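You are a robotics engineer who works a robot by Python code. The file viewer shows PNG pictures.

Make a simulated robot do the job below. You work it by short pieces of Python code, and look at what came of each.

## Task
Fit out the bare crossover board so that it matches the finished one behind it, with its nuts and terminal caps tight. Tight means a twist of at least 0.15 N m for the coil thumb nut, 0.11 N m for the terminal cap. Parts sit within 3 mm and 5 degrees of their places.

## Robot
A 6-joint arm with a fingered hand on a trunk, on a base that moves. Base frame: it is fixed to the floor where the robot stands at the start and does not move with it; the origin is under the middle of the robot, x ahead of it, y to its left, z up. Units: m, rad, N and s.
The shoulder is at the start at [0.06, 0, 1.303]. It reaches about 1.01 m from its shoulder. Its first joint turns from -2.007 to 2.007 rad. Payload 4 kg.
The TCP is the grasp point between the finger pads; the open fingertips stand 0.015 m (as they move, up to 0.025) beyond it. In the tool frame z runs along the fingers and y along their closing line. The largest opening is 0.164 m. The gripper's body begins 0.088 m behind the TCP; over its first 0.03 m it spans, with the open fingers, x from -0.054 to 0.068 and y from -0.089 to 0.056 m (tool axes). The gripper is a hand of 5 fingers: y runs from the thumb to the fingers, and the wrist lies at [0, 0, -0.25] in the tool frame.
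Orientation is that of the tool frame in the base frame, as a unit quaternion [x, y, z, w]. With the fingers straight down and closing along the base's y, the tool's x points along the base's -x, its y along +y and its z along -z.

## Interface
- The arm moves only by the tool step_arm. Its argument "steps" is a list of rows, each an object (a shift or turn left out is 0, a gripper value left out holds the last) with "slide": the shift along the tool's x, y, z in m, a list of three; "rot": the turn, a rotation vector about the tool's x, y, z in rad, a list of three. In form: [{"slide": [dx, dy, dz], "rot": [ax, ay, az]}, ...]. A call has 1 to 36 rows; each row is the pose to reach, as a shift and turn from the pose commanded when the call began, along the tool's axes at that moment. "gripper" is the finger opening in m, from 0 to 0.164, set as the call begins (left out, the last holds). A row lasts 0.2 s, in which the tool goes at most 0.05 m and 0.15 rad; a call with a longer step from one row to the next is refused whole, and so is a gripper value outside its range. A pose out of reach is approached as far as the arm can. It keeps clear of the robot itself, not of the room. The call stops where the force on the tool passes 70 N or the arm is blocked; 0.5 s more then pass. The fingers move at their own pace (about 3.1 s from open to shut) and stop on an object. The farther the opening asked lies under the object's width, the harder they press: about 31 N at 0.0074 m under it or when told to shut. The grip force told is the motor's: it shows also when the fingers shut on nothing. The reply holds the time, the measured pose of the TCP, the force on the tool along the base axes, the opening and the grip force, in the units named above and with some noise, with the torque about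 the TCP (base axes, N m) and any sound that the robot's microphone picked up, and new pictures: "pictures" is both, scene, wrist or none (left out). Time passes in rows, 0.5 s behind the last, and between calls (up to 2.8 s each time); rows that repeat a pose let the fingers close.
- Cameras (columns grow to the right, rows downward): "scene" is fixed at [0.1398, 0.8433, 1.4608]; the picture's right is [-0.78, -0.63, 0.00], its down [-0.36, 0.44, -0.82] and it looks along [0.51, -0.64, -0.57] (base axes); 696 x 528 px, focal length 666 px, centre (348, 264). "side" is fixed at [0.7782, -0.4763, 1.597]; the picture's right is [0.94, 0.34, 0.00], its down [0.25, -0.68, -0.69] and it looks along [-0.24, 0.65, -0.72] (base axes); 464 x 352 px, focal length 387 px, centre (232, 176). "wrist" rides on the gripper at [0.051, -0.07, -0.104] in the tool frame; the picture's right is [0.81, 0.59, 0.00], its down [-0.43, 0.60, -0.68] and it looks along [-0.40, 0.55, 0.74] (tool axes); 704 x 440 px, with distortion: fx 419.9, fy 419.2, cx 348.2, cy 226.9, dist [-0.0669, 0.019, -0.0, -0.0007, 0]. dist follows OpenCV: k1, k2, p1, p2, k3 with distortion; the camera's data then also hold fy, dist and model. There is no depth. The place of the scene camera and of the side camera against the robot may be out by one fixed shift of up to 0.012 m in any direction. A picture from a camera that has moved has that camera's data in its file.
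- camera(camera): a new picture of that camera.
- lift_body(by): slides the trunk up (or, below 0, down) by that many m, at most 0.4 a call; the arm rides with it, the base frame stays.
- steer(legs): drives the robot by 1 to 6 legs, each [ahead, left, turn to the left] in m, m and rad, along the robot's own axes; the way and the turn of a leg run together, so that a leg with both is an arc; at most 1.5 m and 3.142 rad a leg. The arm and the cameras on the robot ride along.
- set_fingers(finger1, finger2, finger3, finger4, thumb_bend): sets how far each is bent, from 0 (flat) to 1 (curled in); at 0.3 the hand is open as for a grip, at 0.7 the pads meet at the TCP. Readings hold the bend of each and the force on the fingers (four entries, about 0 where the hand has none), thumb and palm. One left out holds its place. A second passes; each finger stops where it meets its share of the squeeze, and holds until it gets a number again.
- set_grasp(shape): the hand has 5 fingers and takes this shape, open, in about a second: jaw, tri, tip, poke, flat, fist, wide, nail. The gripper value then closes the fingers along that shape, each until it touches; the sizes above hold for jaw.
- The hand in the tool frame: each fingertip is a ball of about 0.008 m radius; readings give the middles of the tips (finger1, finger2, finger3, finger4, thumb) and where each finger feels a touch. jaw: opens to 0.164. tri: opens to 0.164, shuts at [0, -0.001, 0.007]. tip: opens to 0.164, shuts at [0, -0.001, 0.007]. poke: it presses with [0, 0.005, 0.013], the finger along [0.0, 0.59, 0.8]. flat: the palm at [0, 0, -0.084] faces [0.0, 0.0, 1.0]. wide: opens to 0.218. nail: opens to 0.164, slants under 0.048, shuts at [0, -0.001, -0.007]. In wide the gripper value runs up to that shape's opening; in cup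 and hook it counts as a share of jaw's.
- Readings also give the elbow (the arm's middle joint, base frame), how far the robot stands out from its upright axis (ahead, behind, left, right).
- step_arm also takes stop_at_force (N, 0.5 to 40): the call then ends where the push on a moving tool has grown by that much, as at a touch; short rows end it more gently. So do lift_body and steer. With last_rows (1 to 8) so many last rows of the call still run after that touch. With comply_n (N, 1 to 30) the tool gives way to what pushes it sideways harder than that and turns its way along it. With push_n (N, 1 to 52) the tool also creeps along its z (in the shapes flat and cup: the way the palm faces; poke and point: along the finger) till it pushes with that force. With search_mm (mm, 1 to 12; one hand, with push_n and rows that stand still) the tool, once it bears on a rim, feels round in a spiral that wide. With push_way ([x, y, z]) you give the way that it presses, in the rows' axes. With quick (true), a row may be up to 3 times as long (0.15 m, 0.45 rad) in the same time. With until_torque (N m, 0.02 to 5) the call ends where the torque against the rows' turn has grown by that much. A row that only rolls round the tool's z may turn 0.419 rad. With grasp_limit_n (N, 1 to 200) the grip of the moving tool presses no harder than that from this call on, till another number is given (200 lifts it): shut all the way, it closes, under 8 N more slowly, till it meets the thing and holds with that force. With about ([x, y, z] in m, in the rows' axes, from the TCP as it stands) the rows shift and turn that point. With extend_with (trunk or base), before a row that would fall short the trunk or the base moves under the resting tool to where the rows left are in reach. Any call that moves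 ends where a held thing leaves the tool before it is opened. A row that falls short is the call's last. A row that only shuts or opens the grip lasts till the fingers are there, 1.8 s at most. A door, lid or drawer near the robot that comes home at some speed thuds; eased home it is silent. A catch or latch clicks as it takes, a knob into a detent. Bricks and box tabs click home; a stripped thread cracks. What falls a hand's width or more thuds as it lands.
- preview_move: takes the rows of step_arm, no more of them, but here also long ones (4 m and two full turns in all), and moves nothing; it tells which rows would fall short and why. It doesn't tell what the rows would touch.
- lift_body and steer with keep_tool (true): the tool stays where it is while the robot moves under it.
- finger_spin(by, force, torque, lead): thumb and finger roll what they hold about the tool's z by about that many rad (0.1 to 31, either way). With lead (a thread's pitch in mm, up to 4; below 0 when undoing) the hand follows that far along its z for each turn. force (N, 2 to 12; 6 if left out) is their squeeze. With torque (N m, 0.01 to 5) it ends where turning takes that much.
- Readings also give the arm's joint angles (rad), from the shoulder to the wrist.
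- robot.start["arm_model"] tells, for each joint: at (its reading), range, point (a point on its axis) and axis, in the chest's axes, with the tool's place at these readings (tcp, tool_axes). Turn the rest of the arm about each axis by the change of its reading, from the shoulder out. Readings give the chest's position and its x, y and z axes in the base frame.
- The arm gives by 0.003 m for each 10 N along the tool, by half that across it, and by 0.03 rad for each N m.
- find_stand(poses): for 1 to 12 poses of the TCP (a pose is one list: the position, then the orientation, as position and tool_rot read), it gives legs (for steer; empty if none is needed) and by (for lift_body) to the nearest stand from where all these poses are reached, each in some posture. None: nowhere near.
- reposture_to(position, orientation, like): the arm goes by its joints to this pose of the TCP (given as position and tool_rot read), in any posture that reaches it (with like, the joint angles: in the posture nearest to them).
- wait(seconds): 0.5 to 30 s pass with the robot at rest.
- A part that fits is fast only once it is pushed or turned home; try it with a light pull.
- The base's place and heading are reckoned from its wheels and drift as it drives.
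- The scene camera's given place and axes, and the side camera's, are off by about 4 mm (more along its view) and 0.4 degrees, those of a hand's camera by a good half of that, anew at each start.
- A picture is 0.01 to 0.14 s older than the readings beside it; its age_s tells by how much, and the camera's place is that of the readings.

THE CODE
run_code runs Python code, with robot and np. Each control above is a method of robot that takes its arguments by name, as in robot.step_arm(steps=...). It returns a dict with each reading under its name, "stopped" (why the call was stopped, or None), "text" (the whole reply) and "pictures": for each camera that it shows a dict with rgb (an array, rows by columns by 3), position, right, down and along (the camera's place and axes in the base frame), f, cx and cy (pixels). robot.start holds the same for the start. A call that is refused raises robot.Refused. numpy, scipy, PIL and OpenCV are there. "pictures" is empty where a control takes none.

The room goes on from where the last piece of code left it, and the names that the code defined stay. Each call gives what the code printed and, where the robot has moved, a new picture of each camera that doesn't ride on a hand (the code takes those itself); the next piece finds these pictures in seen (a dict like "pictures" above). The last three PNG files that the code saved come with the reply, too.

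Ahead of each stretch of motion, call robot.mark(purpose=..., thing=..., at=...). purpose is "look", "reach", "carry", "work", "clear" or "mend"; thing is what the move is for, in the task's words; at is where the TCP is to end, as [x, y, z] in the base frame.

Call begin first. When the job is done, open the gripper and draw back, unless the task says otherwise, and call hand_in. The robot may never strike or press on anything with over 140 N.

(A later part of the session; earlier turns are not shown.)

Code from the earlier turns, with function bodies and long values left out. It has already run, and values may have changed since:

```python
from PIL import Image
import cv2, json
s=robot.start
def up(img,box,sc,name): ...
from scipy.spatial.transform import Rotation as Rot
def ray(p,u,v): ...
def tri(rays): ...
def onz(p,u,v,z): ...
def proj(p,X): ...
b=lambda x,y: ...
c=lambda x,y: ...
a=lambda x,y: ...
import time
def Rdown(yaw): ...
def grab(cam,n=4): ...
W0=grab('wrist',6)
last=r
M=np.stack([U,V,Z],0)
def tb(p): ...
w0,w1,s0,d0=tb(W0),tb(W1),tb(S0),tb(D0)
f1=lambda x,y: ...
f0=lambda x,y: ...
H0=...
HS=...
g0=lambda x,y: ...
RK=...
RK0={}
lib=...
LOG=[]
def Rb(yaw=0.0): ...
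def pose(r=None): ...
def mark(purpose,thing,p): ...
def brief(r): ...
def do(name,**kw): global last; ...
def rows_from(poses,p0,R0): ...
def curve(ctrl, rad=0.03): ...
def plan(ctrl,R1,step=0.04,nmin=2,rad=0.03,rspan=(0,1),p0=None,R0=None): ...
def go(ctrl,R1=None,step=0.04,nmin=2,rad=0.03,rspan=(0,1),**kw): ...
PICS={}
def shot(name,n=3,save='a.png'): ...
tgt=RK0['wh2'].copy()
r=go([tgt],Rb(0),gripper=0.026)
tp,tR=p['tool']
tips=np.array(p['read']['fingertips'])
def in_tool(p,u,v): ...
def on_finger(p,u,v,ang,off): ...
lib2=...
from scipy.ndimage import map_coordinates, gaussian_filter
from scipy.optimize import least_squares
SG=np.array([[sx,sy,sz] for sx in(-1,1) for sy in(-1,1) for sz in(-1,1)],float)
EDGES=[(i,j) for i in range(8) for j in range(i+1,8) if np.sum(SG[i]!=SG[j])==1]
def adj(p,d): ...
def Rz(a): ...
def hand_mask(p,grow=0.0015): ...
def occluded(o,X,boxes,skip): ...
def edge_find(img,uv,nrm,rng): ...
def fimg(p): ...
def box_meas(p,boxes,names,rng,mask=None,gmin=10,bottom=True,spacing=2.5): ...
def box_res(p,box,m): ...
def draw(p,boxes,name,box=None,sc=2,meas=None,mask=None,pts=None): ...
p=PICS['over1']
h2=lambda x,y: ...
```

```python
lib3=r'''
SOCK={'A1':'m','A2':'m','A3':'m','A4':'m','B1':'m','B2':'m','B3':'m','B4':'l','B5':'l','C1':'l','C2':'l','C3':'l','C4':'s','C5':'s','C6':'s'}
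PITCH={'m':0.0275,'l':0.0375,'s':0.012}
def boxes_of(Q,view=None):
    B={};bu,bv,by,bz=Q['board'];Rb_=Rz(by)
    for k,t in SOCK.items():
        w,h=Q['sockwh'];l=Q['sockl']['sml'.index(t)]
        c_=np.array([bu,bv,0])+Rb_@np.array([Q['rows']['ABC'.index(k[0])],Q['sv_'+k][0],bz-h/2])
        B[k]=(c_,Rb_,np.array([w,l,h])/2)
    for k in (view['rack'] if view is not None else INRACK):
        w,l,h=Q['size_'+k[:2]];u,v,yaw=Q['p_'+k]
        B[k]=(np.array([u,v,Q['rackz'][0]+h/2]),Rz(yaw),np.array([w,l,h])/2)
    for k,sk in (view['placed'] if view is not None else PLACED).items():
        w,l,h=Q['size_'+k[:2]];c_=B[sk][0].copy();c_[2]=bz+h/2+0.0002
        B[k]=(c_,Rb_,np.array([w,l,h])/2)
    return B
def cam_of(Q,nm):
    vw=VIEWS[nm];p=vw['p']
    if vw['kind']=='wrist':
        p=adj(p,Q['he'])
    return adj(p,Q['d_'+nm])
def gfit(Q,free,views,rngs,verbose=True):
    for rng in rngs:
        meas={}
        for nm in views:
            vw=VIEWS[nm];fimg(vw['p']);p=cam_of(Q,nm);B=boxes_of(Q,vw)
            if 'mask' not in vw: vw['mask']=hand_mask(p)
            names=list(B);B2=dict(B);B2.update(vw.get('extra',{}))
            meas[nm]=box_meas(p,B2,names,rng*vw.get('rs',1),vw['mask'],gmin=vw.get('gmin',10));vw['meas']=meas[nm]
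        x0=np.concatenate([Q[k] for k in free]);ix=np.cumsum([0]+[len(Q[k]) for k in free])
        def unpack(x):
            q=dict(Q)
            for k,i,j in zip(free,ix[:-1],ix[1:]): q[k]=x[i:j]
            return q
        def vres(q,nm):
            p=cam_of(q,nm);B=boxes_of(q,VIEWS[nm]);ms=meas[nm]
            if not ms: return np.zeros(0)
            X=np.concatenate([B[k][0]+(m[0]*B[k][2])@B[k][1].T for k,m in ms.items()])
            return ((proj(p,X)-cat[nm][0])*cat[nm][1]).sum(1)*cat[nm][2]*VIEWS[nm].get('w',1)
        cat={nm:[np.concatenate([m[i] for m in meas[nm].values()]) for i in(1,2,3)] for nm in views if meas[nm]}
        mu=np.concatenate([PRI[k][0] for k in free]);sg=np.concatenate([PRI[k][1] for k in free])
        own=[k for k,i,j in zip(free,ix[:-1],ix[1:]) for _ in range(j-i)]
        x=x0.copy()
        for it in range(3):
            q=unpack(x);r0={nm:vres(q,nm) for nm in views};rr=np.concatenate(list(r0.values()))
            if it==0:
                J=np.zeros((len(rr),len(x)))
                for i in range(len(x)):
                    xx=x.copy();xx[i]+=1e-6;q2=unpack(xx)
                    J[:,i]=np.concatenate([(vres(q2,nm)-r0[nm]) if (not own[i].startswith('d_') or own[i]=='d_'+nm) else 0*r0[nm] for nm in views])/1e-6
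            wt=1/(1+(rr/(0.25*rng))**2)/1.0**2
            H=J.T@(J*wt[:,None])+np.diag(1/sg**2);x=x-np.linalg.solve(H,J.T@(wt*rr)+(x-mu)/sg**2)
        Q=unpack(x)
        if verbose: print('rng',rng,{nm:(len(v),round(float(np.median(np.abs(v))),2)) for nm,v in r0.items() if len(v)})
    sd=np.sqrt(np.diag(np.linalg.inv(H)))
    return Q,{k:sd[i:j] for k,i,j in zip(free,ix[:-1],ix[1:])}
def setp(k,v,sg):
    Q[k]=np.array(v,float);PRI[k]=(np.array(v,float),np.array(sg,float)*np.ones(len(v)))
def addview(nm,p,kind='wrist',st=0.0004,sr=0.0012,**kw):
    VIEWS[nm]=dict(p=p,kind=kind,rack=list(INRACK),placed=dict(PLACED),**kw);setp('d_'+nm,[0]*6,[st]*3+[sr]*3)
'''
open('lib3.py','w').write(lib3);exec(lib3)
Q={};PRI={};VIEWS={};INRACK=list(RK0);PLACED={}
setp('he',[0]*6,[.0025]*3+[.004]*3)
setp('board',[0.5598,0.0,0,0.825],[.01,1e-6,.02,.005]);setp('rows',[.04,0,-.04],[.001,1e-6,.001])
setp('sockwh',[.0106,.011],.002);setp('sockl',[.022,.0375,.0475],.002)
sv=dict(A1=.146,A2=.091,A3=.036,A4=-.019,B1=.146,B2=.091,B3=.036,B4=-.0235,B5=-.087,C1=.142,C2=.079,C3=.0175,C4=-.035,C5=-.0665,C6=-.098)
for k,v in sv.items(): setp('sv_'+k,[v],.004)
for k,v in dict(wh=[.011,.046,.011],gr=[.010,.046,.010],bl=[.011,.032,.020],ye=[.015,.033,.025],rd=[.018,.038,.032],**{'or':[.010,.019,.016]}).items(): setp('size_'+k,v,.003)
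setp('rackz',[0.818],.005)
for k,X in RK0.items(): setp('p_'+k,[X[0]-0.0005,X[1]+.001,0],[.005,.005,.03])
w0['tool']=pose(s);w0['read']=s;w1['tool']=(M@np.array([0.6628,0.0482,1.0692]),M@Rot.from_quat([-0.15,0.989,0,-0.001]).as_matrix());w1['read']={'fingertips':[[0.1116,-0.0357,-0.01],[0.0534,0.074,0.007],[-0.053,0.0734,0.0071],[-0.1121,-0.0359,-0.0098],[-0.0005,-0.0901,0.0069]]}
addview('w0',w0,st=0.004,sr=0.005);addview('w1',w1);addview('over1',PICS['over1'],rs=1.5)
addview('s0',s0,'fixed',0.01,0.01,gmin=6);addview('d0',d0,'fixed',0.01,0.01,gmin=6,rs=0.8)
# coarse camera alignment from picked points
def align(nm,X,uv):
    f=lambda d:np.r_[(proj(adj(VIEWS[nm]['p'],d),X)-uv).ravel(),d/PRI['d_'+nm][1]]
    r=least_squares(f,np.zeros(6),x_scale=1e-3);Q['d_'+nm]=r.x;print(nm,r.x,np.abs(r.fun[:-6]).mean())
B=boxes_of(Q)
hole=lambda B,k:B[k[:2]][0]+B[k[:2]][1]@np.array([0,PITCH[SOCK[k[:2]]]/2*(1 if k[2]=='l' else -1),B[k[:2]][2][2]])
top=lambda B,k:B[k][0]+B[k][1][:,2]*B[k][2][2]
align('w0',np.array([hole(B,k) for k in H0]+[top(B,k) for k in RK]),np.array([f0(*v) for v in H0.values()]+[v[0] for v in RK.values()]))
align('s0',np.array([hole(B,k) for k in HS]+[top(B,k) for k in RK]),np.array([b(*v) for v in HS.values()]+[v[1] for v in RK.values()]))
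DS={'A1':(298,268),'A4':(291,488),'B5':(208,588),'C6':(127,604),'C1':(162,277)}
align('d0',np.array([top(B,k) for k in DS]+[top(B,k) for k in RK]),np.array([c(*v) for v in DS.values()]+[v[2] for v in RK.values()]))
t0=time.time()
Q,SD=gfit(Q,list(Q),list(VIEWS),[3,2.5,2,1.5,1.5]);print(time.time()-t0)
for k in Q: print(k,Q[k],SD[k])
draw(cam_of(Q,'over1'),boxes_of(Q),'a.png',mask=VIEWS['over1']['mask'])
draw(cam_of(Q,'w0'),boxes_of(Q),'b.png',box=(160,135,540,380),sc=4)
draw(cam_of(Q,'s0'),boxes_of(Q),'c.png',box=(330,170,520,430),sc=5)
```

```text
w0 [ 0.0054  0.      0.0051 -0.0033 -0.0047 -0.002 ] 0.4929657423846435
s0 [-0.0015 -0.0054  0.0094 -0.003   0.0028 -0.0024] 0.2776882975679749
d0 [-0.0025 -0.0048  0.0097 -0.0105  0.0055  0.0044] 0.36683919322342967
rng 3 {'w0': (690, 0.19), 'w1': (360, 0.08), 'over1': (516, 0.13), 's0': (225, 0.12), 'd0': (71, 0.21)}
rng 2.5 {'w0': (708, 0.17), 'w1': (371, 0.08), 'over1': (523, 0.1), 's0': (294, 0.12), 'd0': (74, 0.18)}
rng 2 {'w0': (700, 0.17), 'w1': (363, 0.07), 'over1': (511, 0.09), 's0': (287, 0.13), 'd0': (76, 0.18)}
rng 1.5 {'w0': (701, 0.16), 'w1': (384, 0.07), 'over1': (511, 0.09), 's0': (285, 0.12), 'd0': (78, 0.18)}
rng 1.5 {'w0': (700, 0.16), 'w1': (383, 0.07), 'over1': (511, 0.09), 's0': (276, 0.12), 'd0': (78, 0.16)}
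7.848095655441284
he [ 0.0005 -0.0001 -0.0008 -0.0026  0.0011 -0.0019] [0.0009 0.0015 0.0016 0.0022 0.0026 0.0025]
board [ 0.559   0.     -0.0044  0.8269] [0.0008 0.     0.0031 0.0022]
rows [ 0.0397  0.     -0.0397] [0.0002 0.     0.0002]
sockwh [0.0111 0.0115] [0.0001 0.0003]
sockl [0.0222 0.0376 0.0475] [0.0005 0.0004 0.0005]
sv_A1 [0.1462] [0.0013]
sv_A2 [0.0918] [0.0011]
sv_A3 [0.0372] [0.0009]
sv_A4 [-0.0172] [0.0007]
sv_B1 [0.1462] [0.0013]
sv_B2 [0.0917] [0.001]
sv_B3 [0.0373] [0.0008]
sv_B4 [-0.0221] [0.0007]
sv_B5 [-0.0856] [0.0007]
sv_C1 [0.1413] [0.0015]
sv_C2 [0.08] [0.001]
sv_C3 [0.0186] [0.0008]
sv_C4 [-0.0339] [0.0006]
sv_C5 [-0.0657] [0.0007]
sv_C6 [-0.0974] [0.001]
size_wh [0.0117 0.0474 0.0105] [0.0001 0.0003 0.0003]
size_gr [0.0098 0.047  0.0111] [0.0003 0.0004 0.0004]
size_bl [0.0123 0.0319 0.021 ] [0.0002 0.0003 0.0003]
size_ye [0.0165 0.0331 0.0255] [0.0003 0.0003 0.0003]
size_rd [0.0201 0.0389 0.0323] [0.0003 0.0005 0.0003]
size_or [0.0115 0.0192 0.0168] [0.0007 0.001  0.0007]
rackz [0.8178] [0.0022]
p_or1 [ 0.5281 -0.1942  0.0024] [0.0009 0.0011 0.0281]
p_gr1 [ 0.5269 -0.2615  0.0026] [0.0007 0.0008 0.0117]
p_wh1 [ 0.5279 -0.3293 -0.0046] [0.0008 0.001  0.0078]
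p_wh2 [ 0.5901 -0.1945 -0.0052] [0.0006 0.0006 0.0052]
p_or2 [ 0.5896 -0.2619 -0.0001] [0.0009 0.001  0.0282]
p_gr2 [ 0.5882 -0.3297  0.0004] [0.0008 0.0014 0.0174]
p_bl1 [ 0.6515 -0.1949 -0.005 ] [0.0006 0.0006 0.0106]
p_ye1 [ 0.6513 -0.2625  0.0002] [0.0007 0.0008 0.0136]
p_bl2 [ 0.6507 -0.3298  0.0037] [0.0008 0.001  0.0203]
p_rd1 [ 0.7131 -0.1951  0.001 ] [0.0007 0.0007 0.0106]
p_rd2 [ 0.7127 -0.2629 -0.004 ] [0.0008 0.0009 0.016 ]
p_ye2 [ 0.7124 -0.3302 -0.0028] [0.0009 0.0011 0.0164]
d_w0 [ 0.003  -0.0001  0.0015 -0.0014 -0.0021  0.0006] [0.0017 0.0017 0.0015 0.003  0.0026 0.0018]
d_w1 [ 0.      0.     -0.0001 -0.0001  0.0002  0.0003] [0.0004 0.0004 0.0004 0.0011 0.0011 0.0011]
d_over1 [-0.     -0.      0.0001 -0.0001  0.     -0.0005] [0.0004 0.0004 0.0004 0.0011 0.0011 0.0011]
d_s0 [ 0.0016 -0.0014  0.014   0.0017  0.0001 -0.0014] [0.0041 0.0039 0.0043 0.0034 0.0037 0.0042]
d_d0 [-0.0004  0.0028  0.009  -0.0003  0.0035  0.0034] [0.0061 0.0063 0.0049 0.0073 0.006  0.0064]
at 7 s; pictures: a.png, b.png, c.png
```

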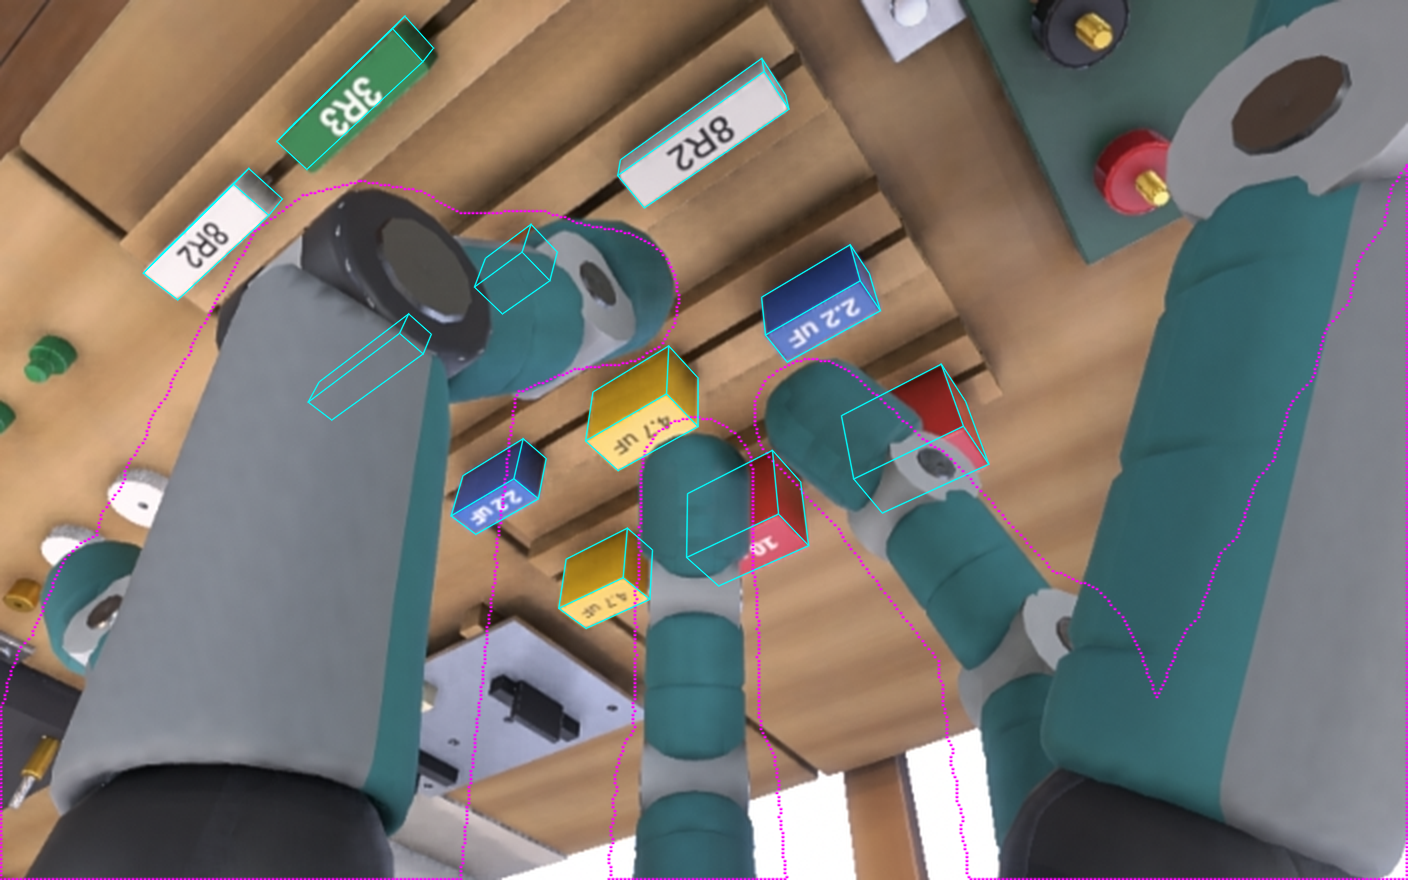

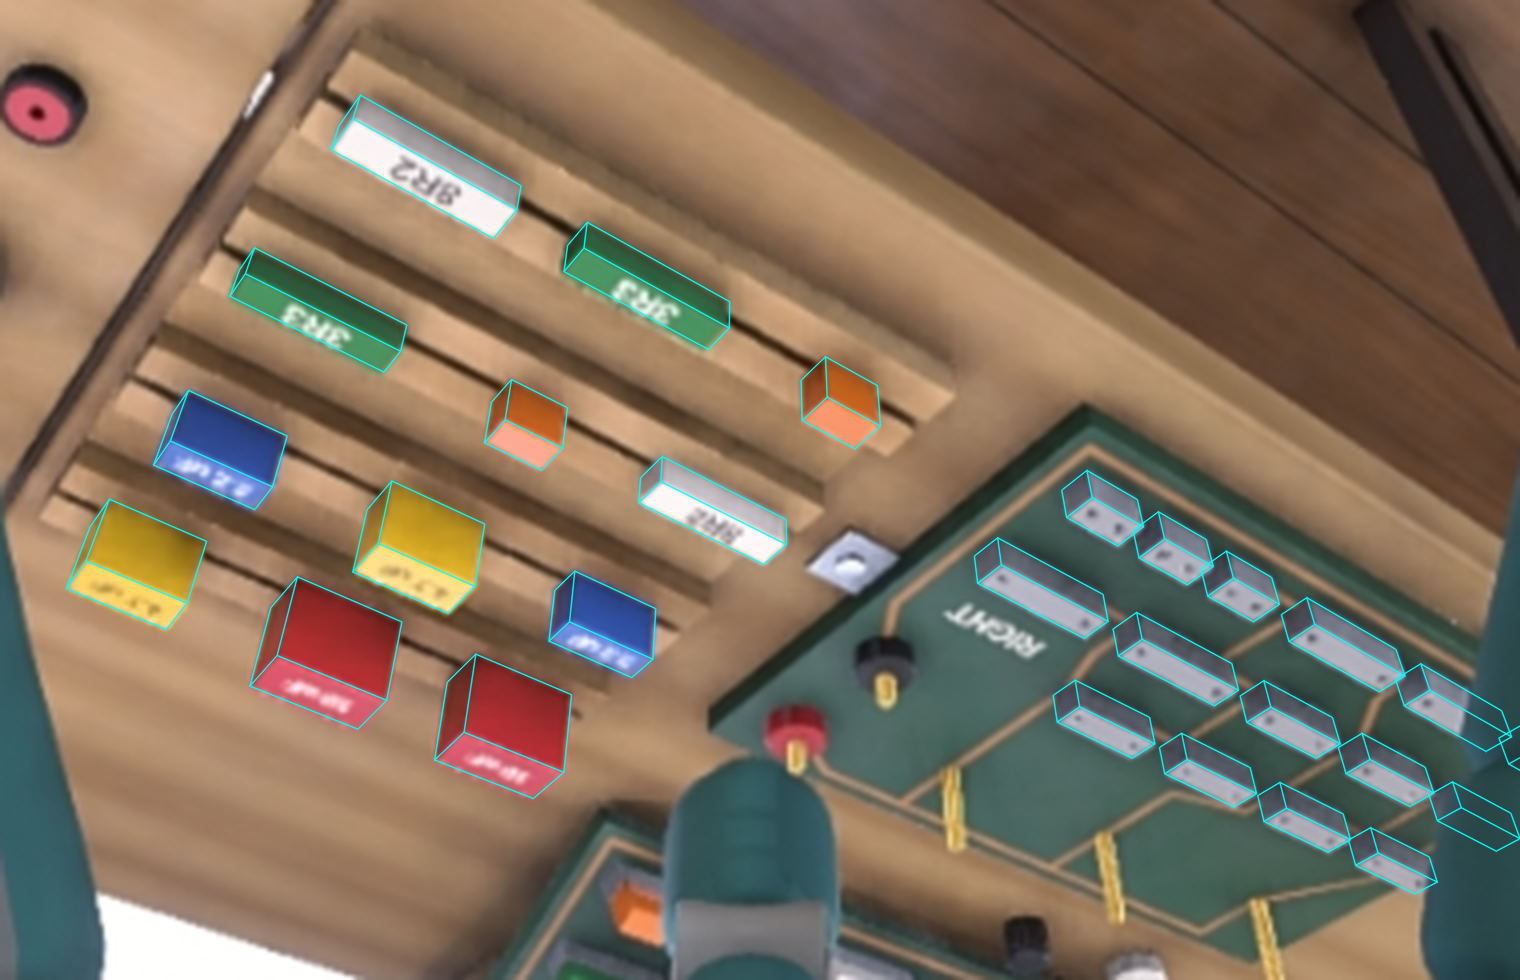

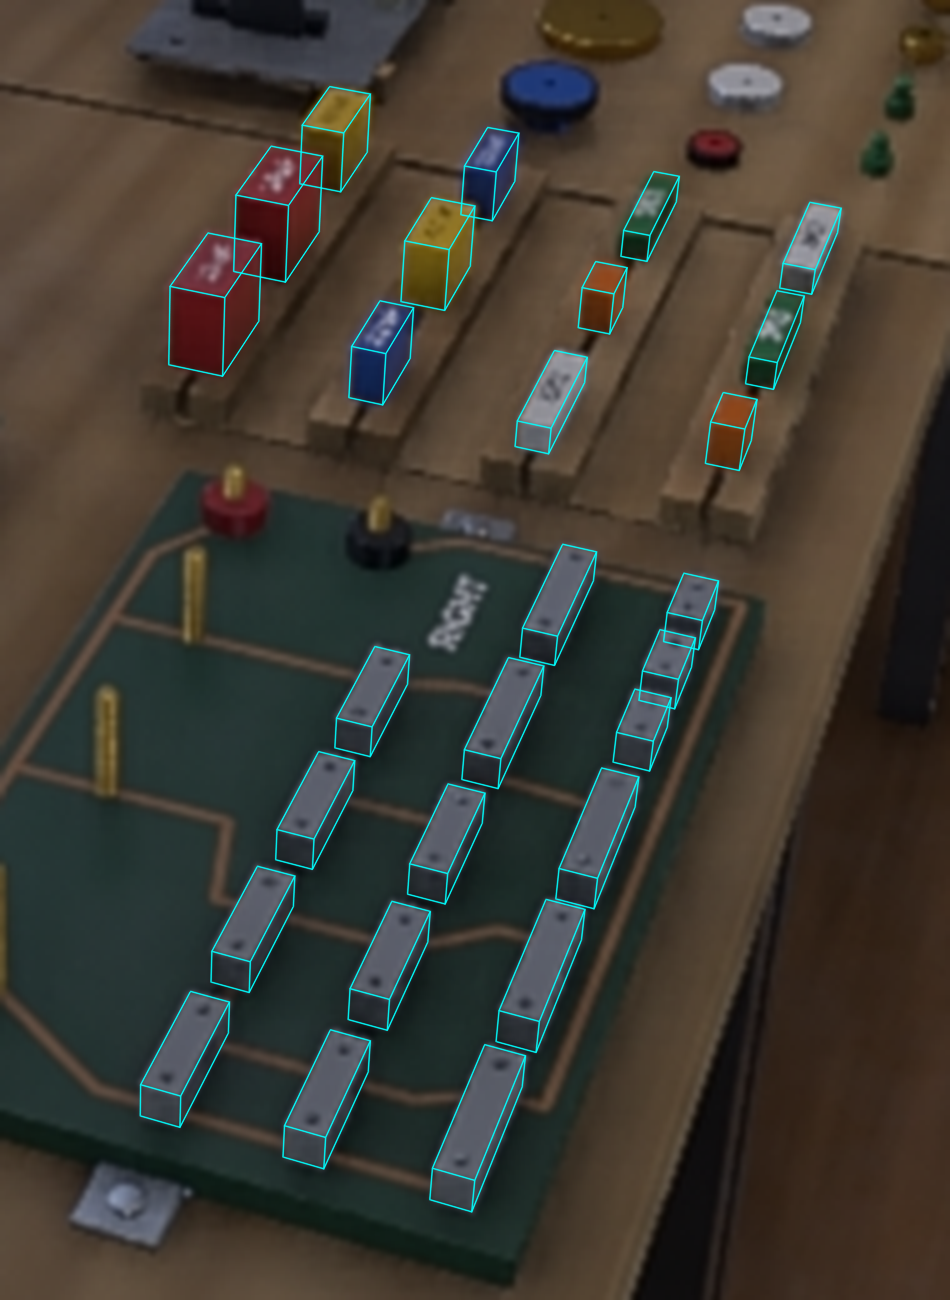

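```python
YAW=-0.004
u,v,_=Q['p_wh2']
r=go([[u+0.0014,v,0.852]],Rb(YAW),gripper=0.021)
print(r['fingertips'])
p=shot('h_wh2');addview('h_wh2',p,rs=2)
Q,SD=gfit(Q,list(Q),list(VIEWS),[3,2,1.5,1.5])
for k in ['he','board','rows','rackz','size_wh','p_wh2','d_over1','d_h_wh2','d_w1']: print(k,Q[k],SD[k])
pc=cam_of(Q,'h_wh2');tp,tR=p['tool']
draw(pc,boxes_of(Q),'a.png',pts=tp+np.array(r['fingertips'])@tR.T)
print(tR.T@(p['position']-tp))
```

```text
t 8.2 p [ 0.5914 -0.1942  0.8508] rot [ 0.12  0.23 -0.09] F [-0.2 -0.5  0.1] M [0.03 0.   0.  ] w 0.0205 gf 0.0 ff [0.0, 0.1, 0.0, 0.0, 0.1, 0.0] stop None
   > joints allow a turn about the tool's z of: [3.665, -2.269]
[[0.1072, -0.0345, -0.005], [0.0069, 0.0088, 0.0032], [-0.0066, 0.009, 0.0032], [-0.1061, -0.0354, -0.0052], [-0.0002, -0.0097, 0.0024]]
rng 3 {'w0': (712, 0.18), 'w1': (385, 0.1), 'over1': (527, 0.12), 's0': (280, 0.13), 'd0': (74, 0.21), 'h_wh2': (476, 0.18)}
rng 2 {'w0': (699, 0.17), 'w1': (363, 0.07), 'over1': (505, 0.11), 's0': (279, 0.12), 'd0': (76, 0.18), 'h_wh2': (466, 0.14)}
rng 1.5 {'w0': (703, 0.16), 'w1': (384, 0.07), 'over1': (498, 0.11), 's0': (285, 0.12), 'd0': (77, 0.18), 'h_wh2': (466, 0.13)}
rng 1.5 {'w0': (702, 0.16), 'w1': (383, 0.07), 'over1': (497, 0.11), 's0': (278, 0.12), 'd0': (77, 0.18), 'h_wh2': (473, 0.13)}
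he [ 0.0001  0.0004 -0.0007 -0.0018  0.0015 -0.0018] [0.0008 0.0014 0.0015 0.0017 0.0025 0.0024]
board [ 0.5592  0.     -0.0044  0.8265] [0.0007 0.     0.0031 0.0021]
rows [ 0.0397  0.     -0.0398] [0.0002 0.     0.0002]
rackz [0.8172] [0.0021]
size_wh [0.0118 0.0474 0.0104] [0.0001 0.0003 0.0002]
p_wh2 [ 0.5904 -0.1946 -0.0049] [0.0005 0.0006 0.0047]
d_over1 [ 0.0002 -0.0002  0.0001  0.0004  0.0007 -0.0002] [0.0003 0.0003 0.0003 0.001  0.001  0.0009]
d_h_wh2 [-0.0003  0.0002 -0.     -0.0004 -0.0006 -0.0002] [0.0003 0.0003 0.0003 0.001  0.001  0.0009]
d_w1 [ 0.      0.     -0.0001  0.      0.0002  0.0003] [0.0004 0.0004 0.0004 0.0011 0.0011 0.0011]
[ 0.0511 -0.0707 -0.105 ]
at 8 s; pictures: scene, side, a.png
```

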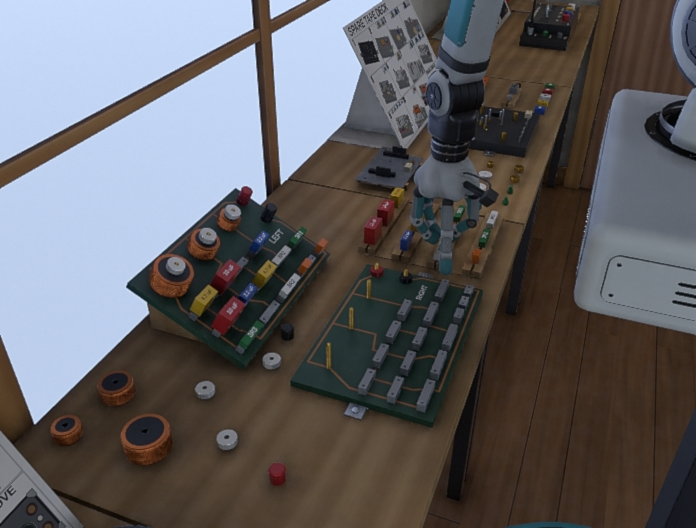

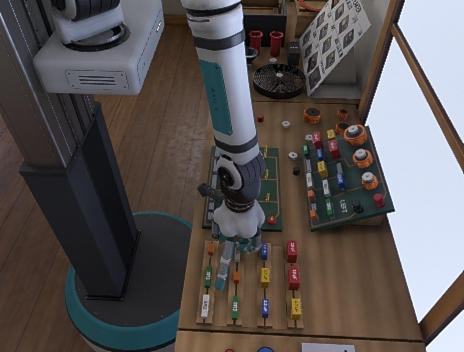

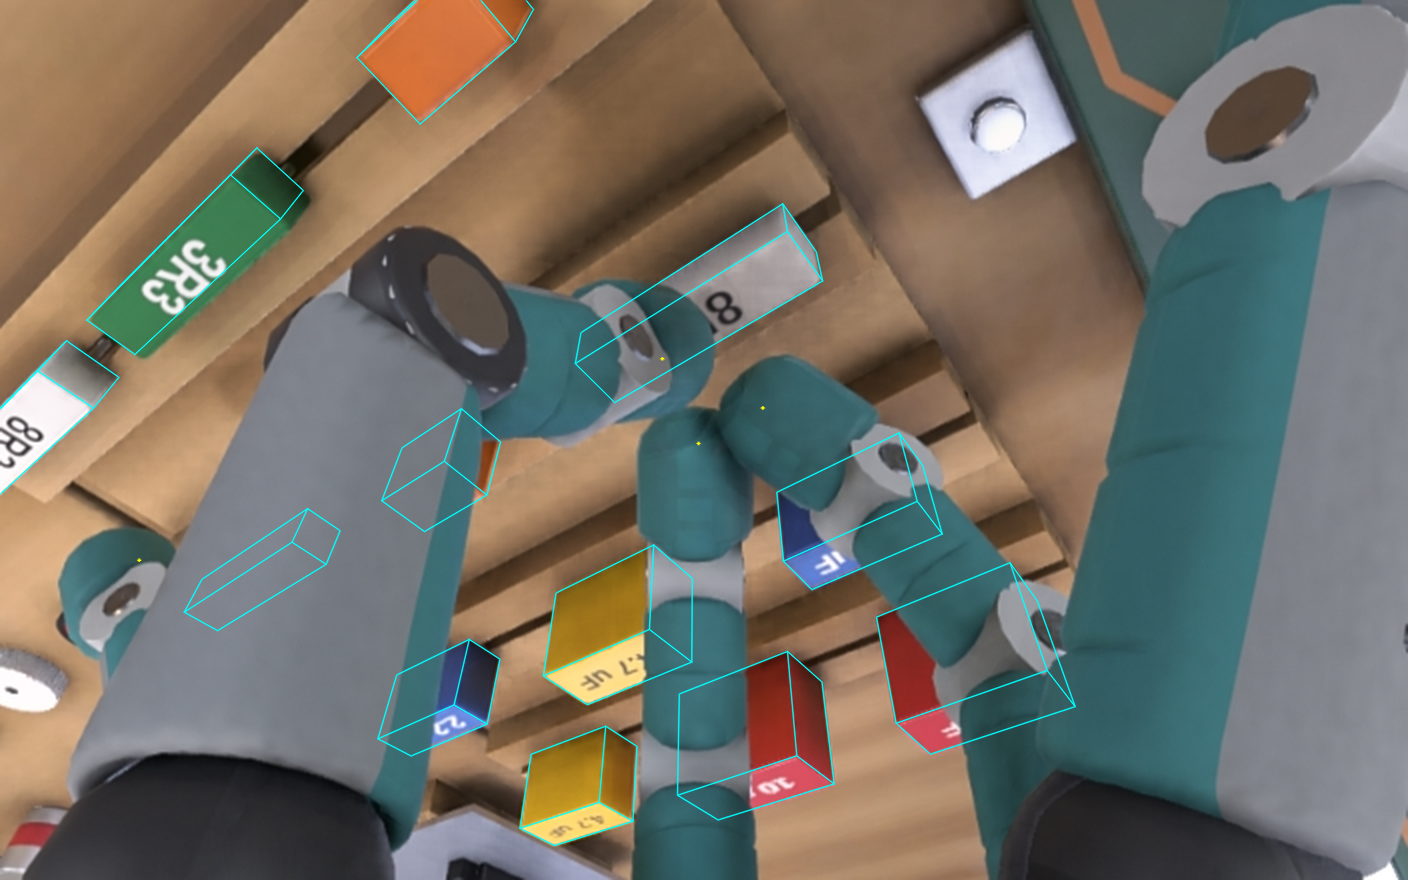

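```python
print(r['text'])
r=do('wait',seconds=0.5);print(r['text'])
p=shot('h_wh2b')
```

```text
clock: 8.2
position: [0.6224, -0.0074, 0.8508]
tool_rot: [0.592, 0.806, -0.001, -0.002]
ft_force: [0.0, -0.5, 0.1]
moment: [0.03, 0.01, 0.0]
grip_width: 0.0205
gripper_force: 0.0
shape: tip
bend: [0.11, 0.7, 0.7, 0.11, 0.66]
finger forces: [0.0, 0.1, 0.0, 0.0, 0.1, 0.0]
fingertips: [[0.1072, -0.0345, -0.005], [0.0069, 0.0088, 0.0032], [-0.0066, 0.009, 0.0032], [-0.1061, -0.0354, -0.0052], [-0.0002, -0.0097, 0.0024]]
joint angles: [0.724, 0.913, 0.0, 2.009, 0.0, 0.222, -0.726]
elbow: [0.5048, 0.0389, 1.4879]
joints allow a turn about the tool's z of: [3.665, -2.269]
trunk travel left (down, up): [-0.831, 0.159]
robot x, y, heading: [0.1721, 0.1456, 0.304]
stands out: [0.441, 0.338, 0.308, 0.404]
chest position: [0.1738, 0.15, 1.3026]
chest axes: [[0.9546, 0.2977, -0.0012], [-0.2977, 0.9546, 0.0005], [0.0013, -0.0001, 1.0]]
t 8.7 p [ 0.5916 -0.1942  0.8511] rot [ 0.02  0.16 -0.09] F [-0.3  0.2  0.6] M [ 0.02  0.   -0.01] w 0.0201 gf 0.1 ff [0.0, 0.0, 0.0, 0.0, 0.1, 0.0] stop None
   > mean force: [-0.16, 0.03, -0.23]
clock: 8.7
position: [0.6226, -0.0073, 0.8511]
tool_rot: [0.592, 0.806, -0.001, -0.001]
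ft_force: [-0.3, 0.1, 0.6]
mean force: [-0.16, 0.03, -0.23]
moment: [0.02, 0.01, -0.01]
grip_width: 0.0201
gripper_force: 0.1
shape: tip
bend: [0.05, 0.65, 0.65, 0.05, 0.65]
finger forces: [0.0, 0.0, 0.0, 0.0, 0.1, 0.0]
fingertips: [[0.1087, -0.0346, -0.0073], [0.0115, 0.0144, 0.0054], [-0.0108, 0.0134, 0.0064], [-0.1086, -0.0354, -0.0084], [-0.0001, -0.0177, 0.0062]]
joint angles: [0.724, 0.911, 0.0, 2.009, -0.002, 0.22, -0.724]
elbow: [0.5048, 0.0389, 1.4879]
trunk travel left (down, up): [-0.831, 0.159]
robot x, y, heading: [0.172, 0.1456, 0.304]
stands out: [0.442, 0.338, 0.308, 0.407]
chest position: [0.1737, 0.15, 1.3026]
chest axes: [[0.9546, 0.2978, -0.0012], [-0.2978, 0.9546, 0.0005], [0.0013, -0.0001, 1.0]]
at 9 s; pictures: scene, side, a.png
```

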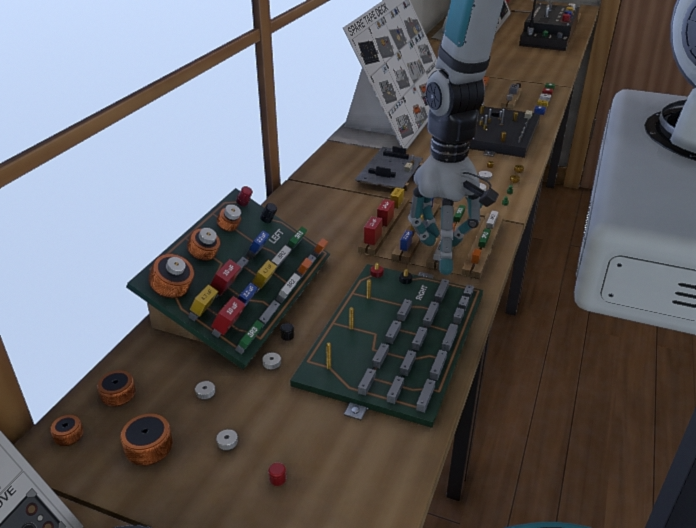

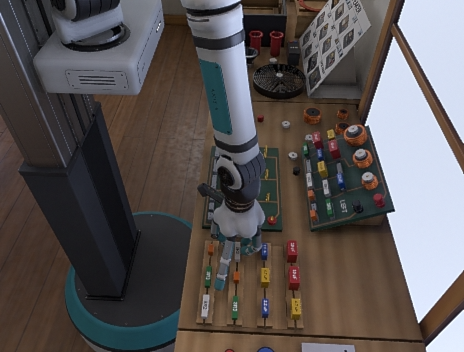

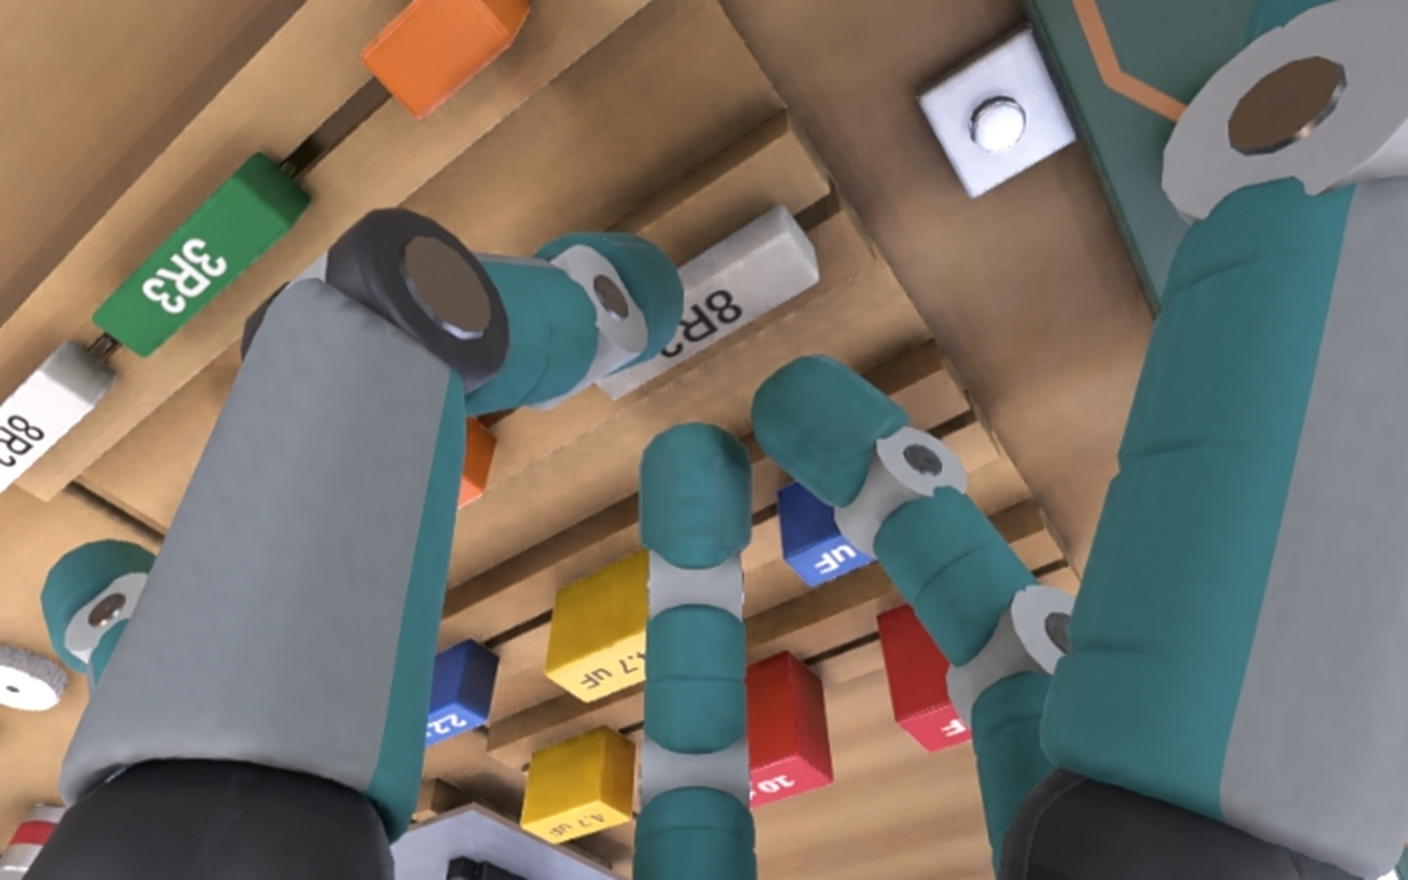

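```python
addview('h_wh2b',p,rs=2)
setp('size_gr',Q['size_wh'],.003)
for k in('gr1','gr2'): Q['p_'+k][0]+=0.0008
Q,SD=gfit(Q,list(Q),list(VIEWS),[2,1.5,1.5])
for k in ['he','board','rows','rackz','size_wh','size_gr','size_or','size_bl','size_ye','size_rd','p_wh2','d_over1','d_h_wh2','d_h_wh2b','d_w1']: print(k,Q[k],SD[k])
pc=cam_of(Q,'h_wh2b')
up(p['rgb'],(280,70,440,220),7,'a.png')
draw(pc,boxes_of(Q),'b.png',box=(0,0,280,250),sc=4.5)
draw(pc,boxes_of(Q),'c.png',box=(280,70,440,220),sc=7)
zr=Q['rackz'][0]
for uv in [(790,152),(829,184),(840,205),(876,255),(600,262),(960,340)]: print(onz(pc,*h2(*uv),zr))
```

```text
rng 2 {'w0': (701, 0.17), 'w1': (362, 0.07), 'over1': (510, 0.12), 's0': (283, 0.13), 'd0': (76, 0.17), 'h_wh2': (498, 0.12), 'h_wh2b': (540, 0.13)}
rng 1.5 {'w0': (701, 0.16), 'w1': (383, 0.07), 'over1': (519, 0.12), 's0': (291, 0.12), 'd0': (77, 0.18), 'h_wh2': (511, 0.12), 'h_wh2b': (560, 0.11)}
rng 1.5 {'w0': (702, 0.16), 'w1': (384, 0.07), 'over1': (519, 0.11), 's0': (284, 0.12), 'd0': (77, 0.17), 'h_wh2': (511, 0.12), 'h_wh2b': (561, 0.11)}
he [-0.0002  0.0004 -0.0007 -0.0021  0.0019 -0.0013] [0.0007 0.0014 0.0015 0.0015 0.0024 0.0023]
board [ 0.5593  0.     -0.0044  0.8264] [0.0007 0.     0.0031 0.0021]
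rows [ 0.0397  0.     -0.0398] [0.0002 0.     0.0002]
rackz [0.8171] [0.002]
size_wh [0.0118 0.0475 0.0104] [0.0001 0.0002 0.0002]
size_gr [0.0117 0.0473 0.0106] [0.0001 0.0003 0.0002]
size_or [0.0119 0.0195 0.0168] [0.0002 0.0002 0.0005]
size_bl [0.0121 0.032  0.0212] [0.0002 0.0002 0.0002]
size_ye [0.0164 0.0333 0.0257] [0.0002 0.0003 0.0002]
size_rd [0.0201 0.0391 0.0327] [0.0002 0.0002 0.0002]
p_wh2 [ 0.5904 -0.1946 -0.0052] [0.0005 0.0005 0.004 ]
d_over1 [ 0.0003 -0.0002  0.0001  0.0005  0.0008 -0.0003] [0.0003 0.0003 0.0003 0.001  0.0009 0.0008]
d_h_wh2 [-0.0002  0.0001  0.     -0.0003 -0.0004 -0.0001] [0.0003 0.0003 0.0003 0.0009 0.0009 0.0008]
d_h_wh2b [-0.0003  0.0001 -0.0001 -0.0003 -0.0004  0.    ] [0.0003 0.0003 0.0003 0.0009 0.0009 0.0008]
d_w1 [ 0.0001 -0.     -0.0001  0.0001  0.0002  0.0002] [0.0004 0.0004 0.0004 0.0011 0.0011 0.0011]
[ 0.5775 -0.1648  0.8171]
[ 0.5864 -0.1623  0.8171]
[ 0.591  -0.1627  0.8171]
[ 0.6038 -0.1622  0.8171]
[ 0.5747 -0.205   0.8171]
[ 0.631  -0.1574  0.8171]
at 9 s; pictures: a.png, b.png, c.png
```

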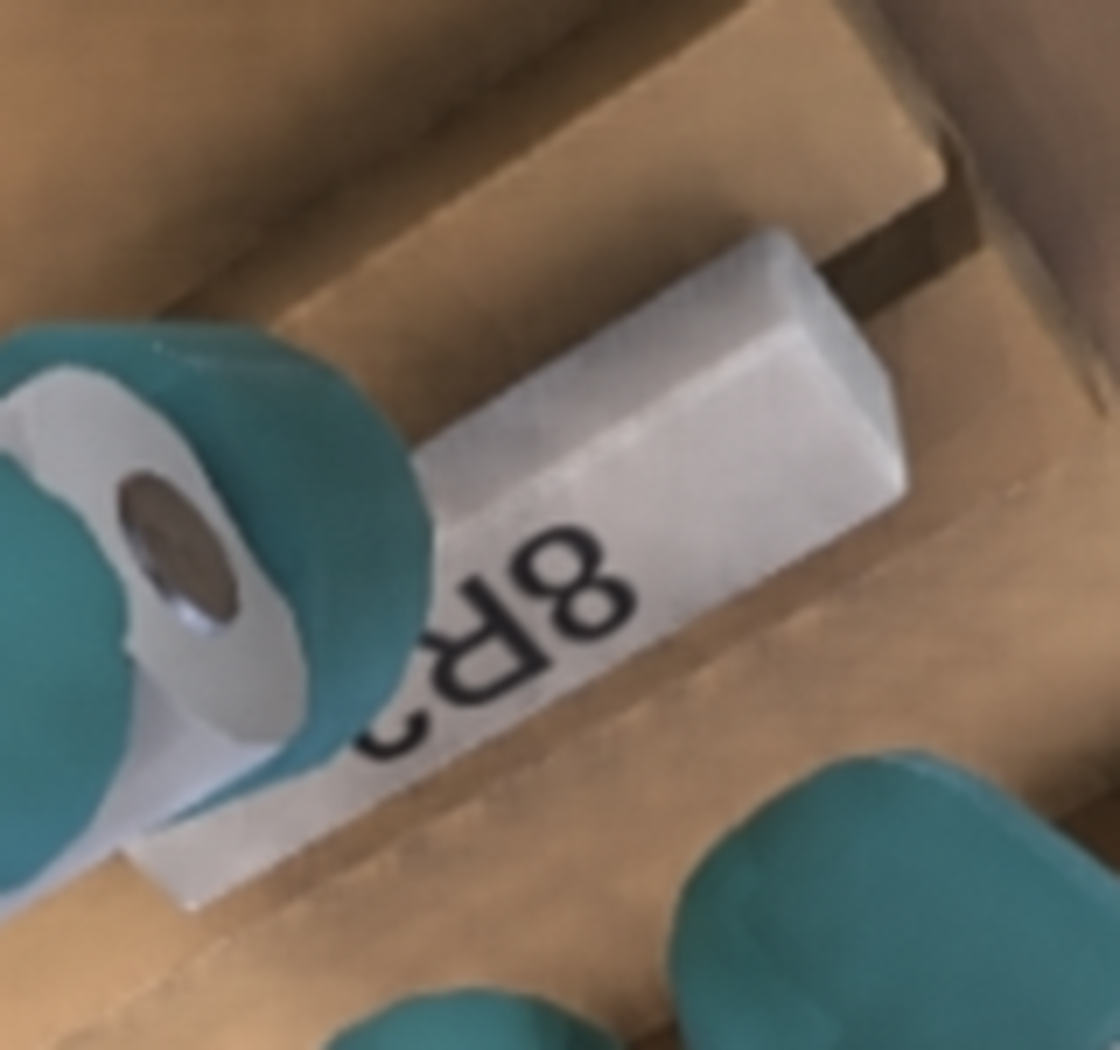

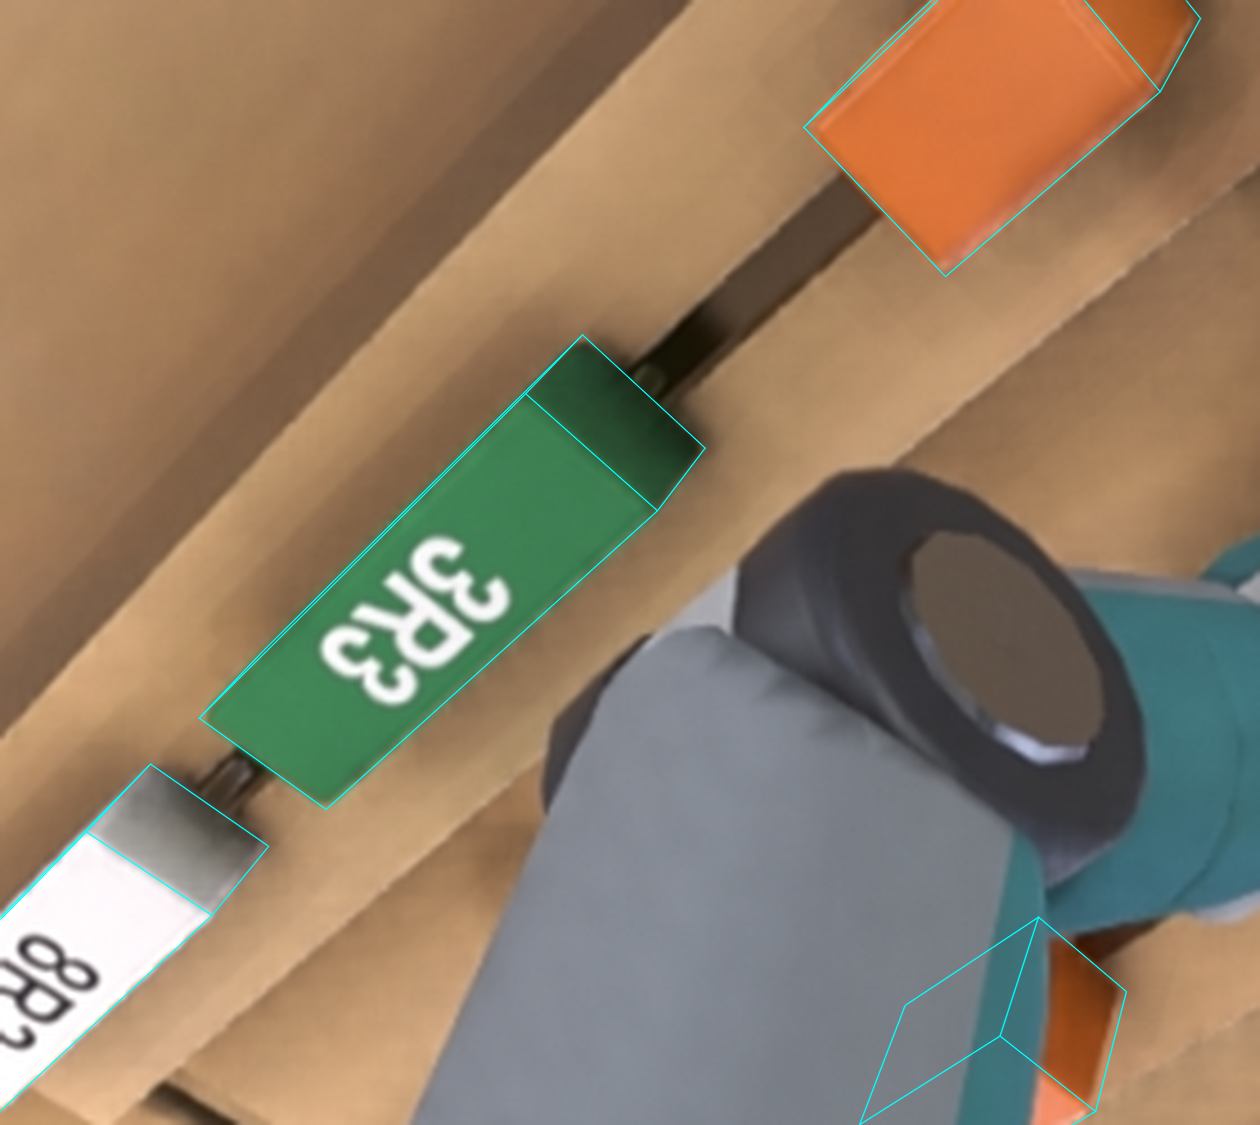

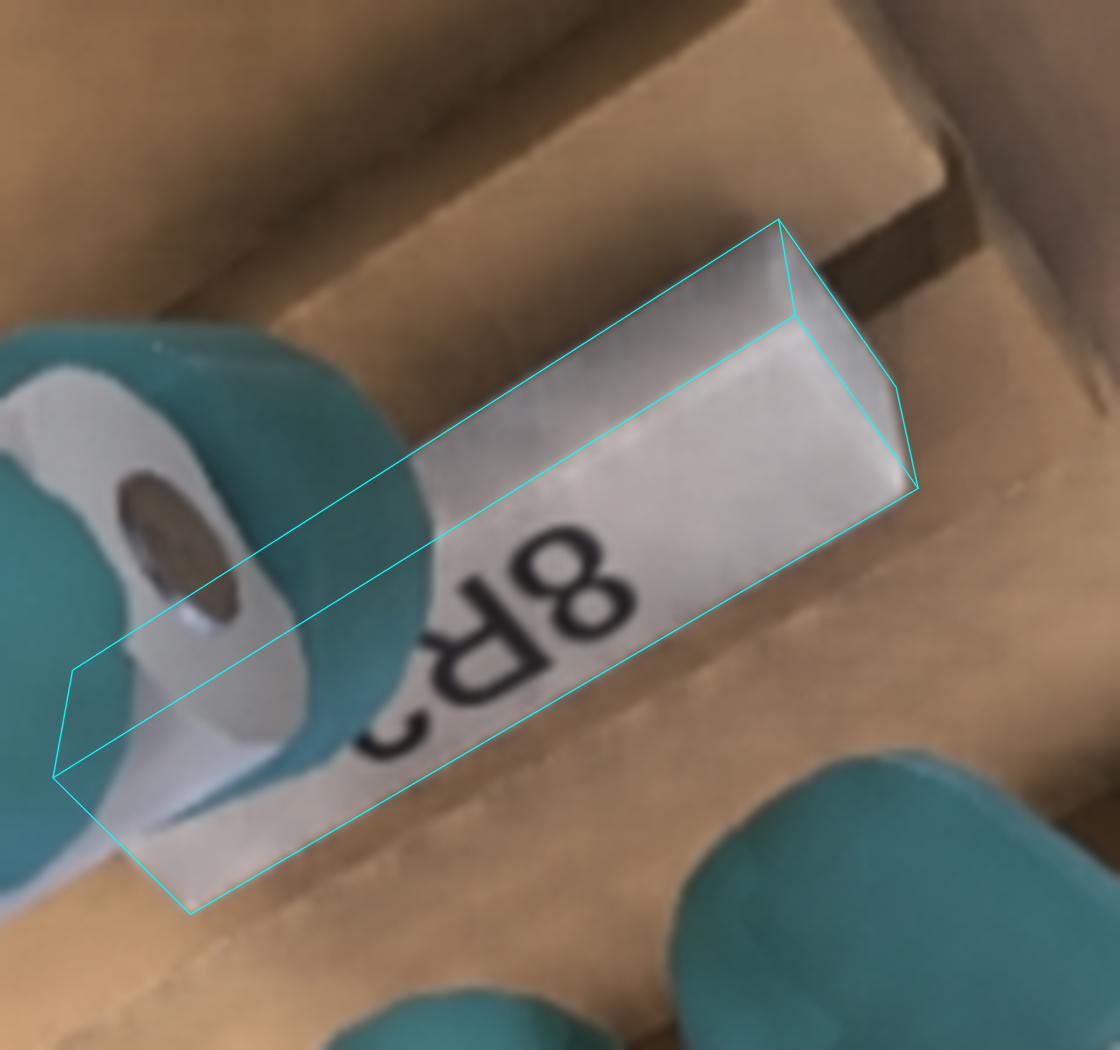

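```python
def line(p1,zs,R1=None,**kw):
    # rows to xy of p1 at heights zs
    p0,R0=pose();R1=R0 if R1 is None else R1
    return do('step_arm',steps=rows_from([(np.array([p1[0],p1[1],z]),R1) for z in zs],p0,R0),**kw)
u,v,_=Q['p_wh2']
mark('reach','8R2 resistor',[u+0.0015,v,0.832])
r=line([u+0.0015,v],[0.848,0.843,0.839,0.836,0.8345,0.8335,0.8325,0.8315,0.8305,0.8295,0.8285],Rb(YAW),gripper=0.024,stop_at_force=2)
print(r['fingertips'],r['bend'])
p=shot('t_wh2')
```

```text
t 11.3 p [ 0.5917 -0.1964  0.8299] rot [-0.14 -0.39 -0.09] F [ 0.3 -0.2  0.4] M [ 0.    0.01 -0.01] w 0.0243 gf 0.1 ff [0.0, 0.2, 0.0, 0.0, 0.1, 0.2] stop None
   > touch: [-, [0.0136, 0.013, 0.0148], -, -, -]
   > joints allow a turn about the tool's z of: [3.665, -2.269]
[[0.1087, -0.0346, -0.0073], [0.0125, 0.0161, 0.0066], [-0.0123, 0.0155, 0.0058], [-0.1086, -0.0354, -0.0084], [0.0003, -0.0202, 0.007]] [0.06, 0.64, 0.64, 0.06, 0.64]
at 11 s; pictures: scene, side, a.png
```

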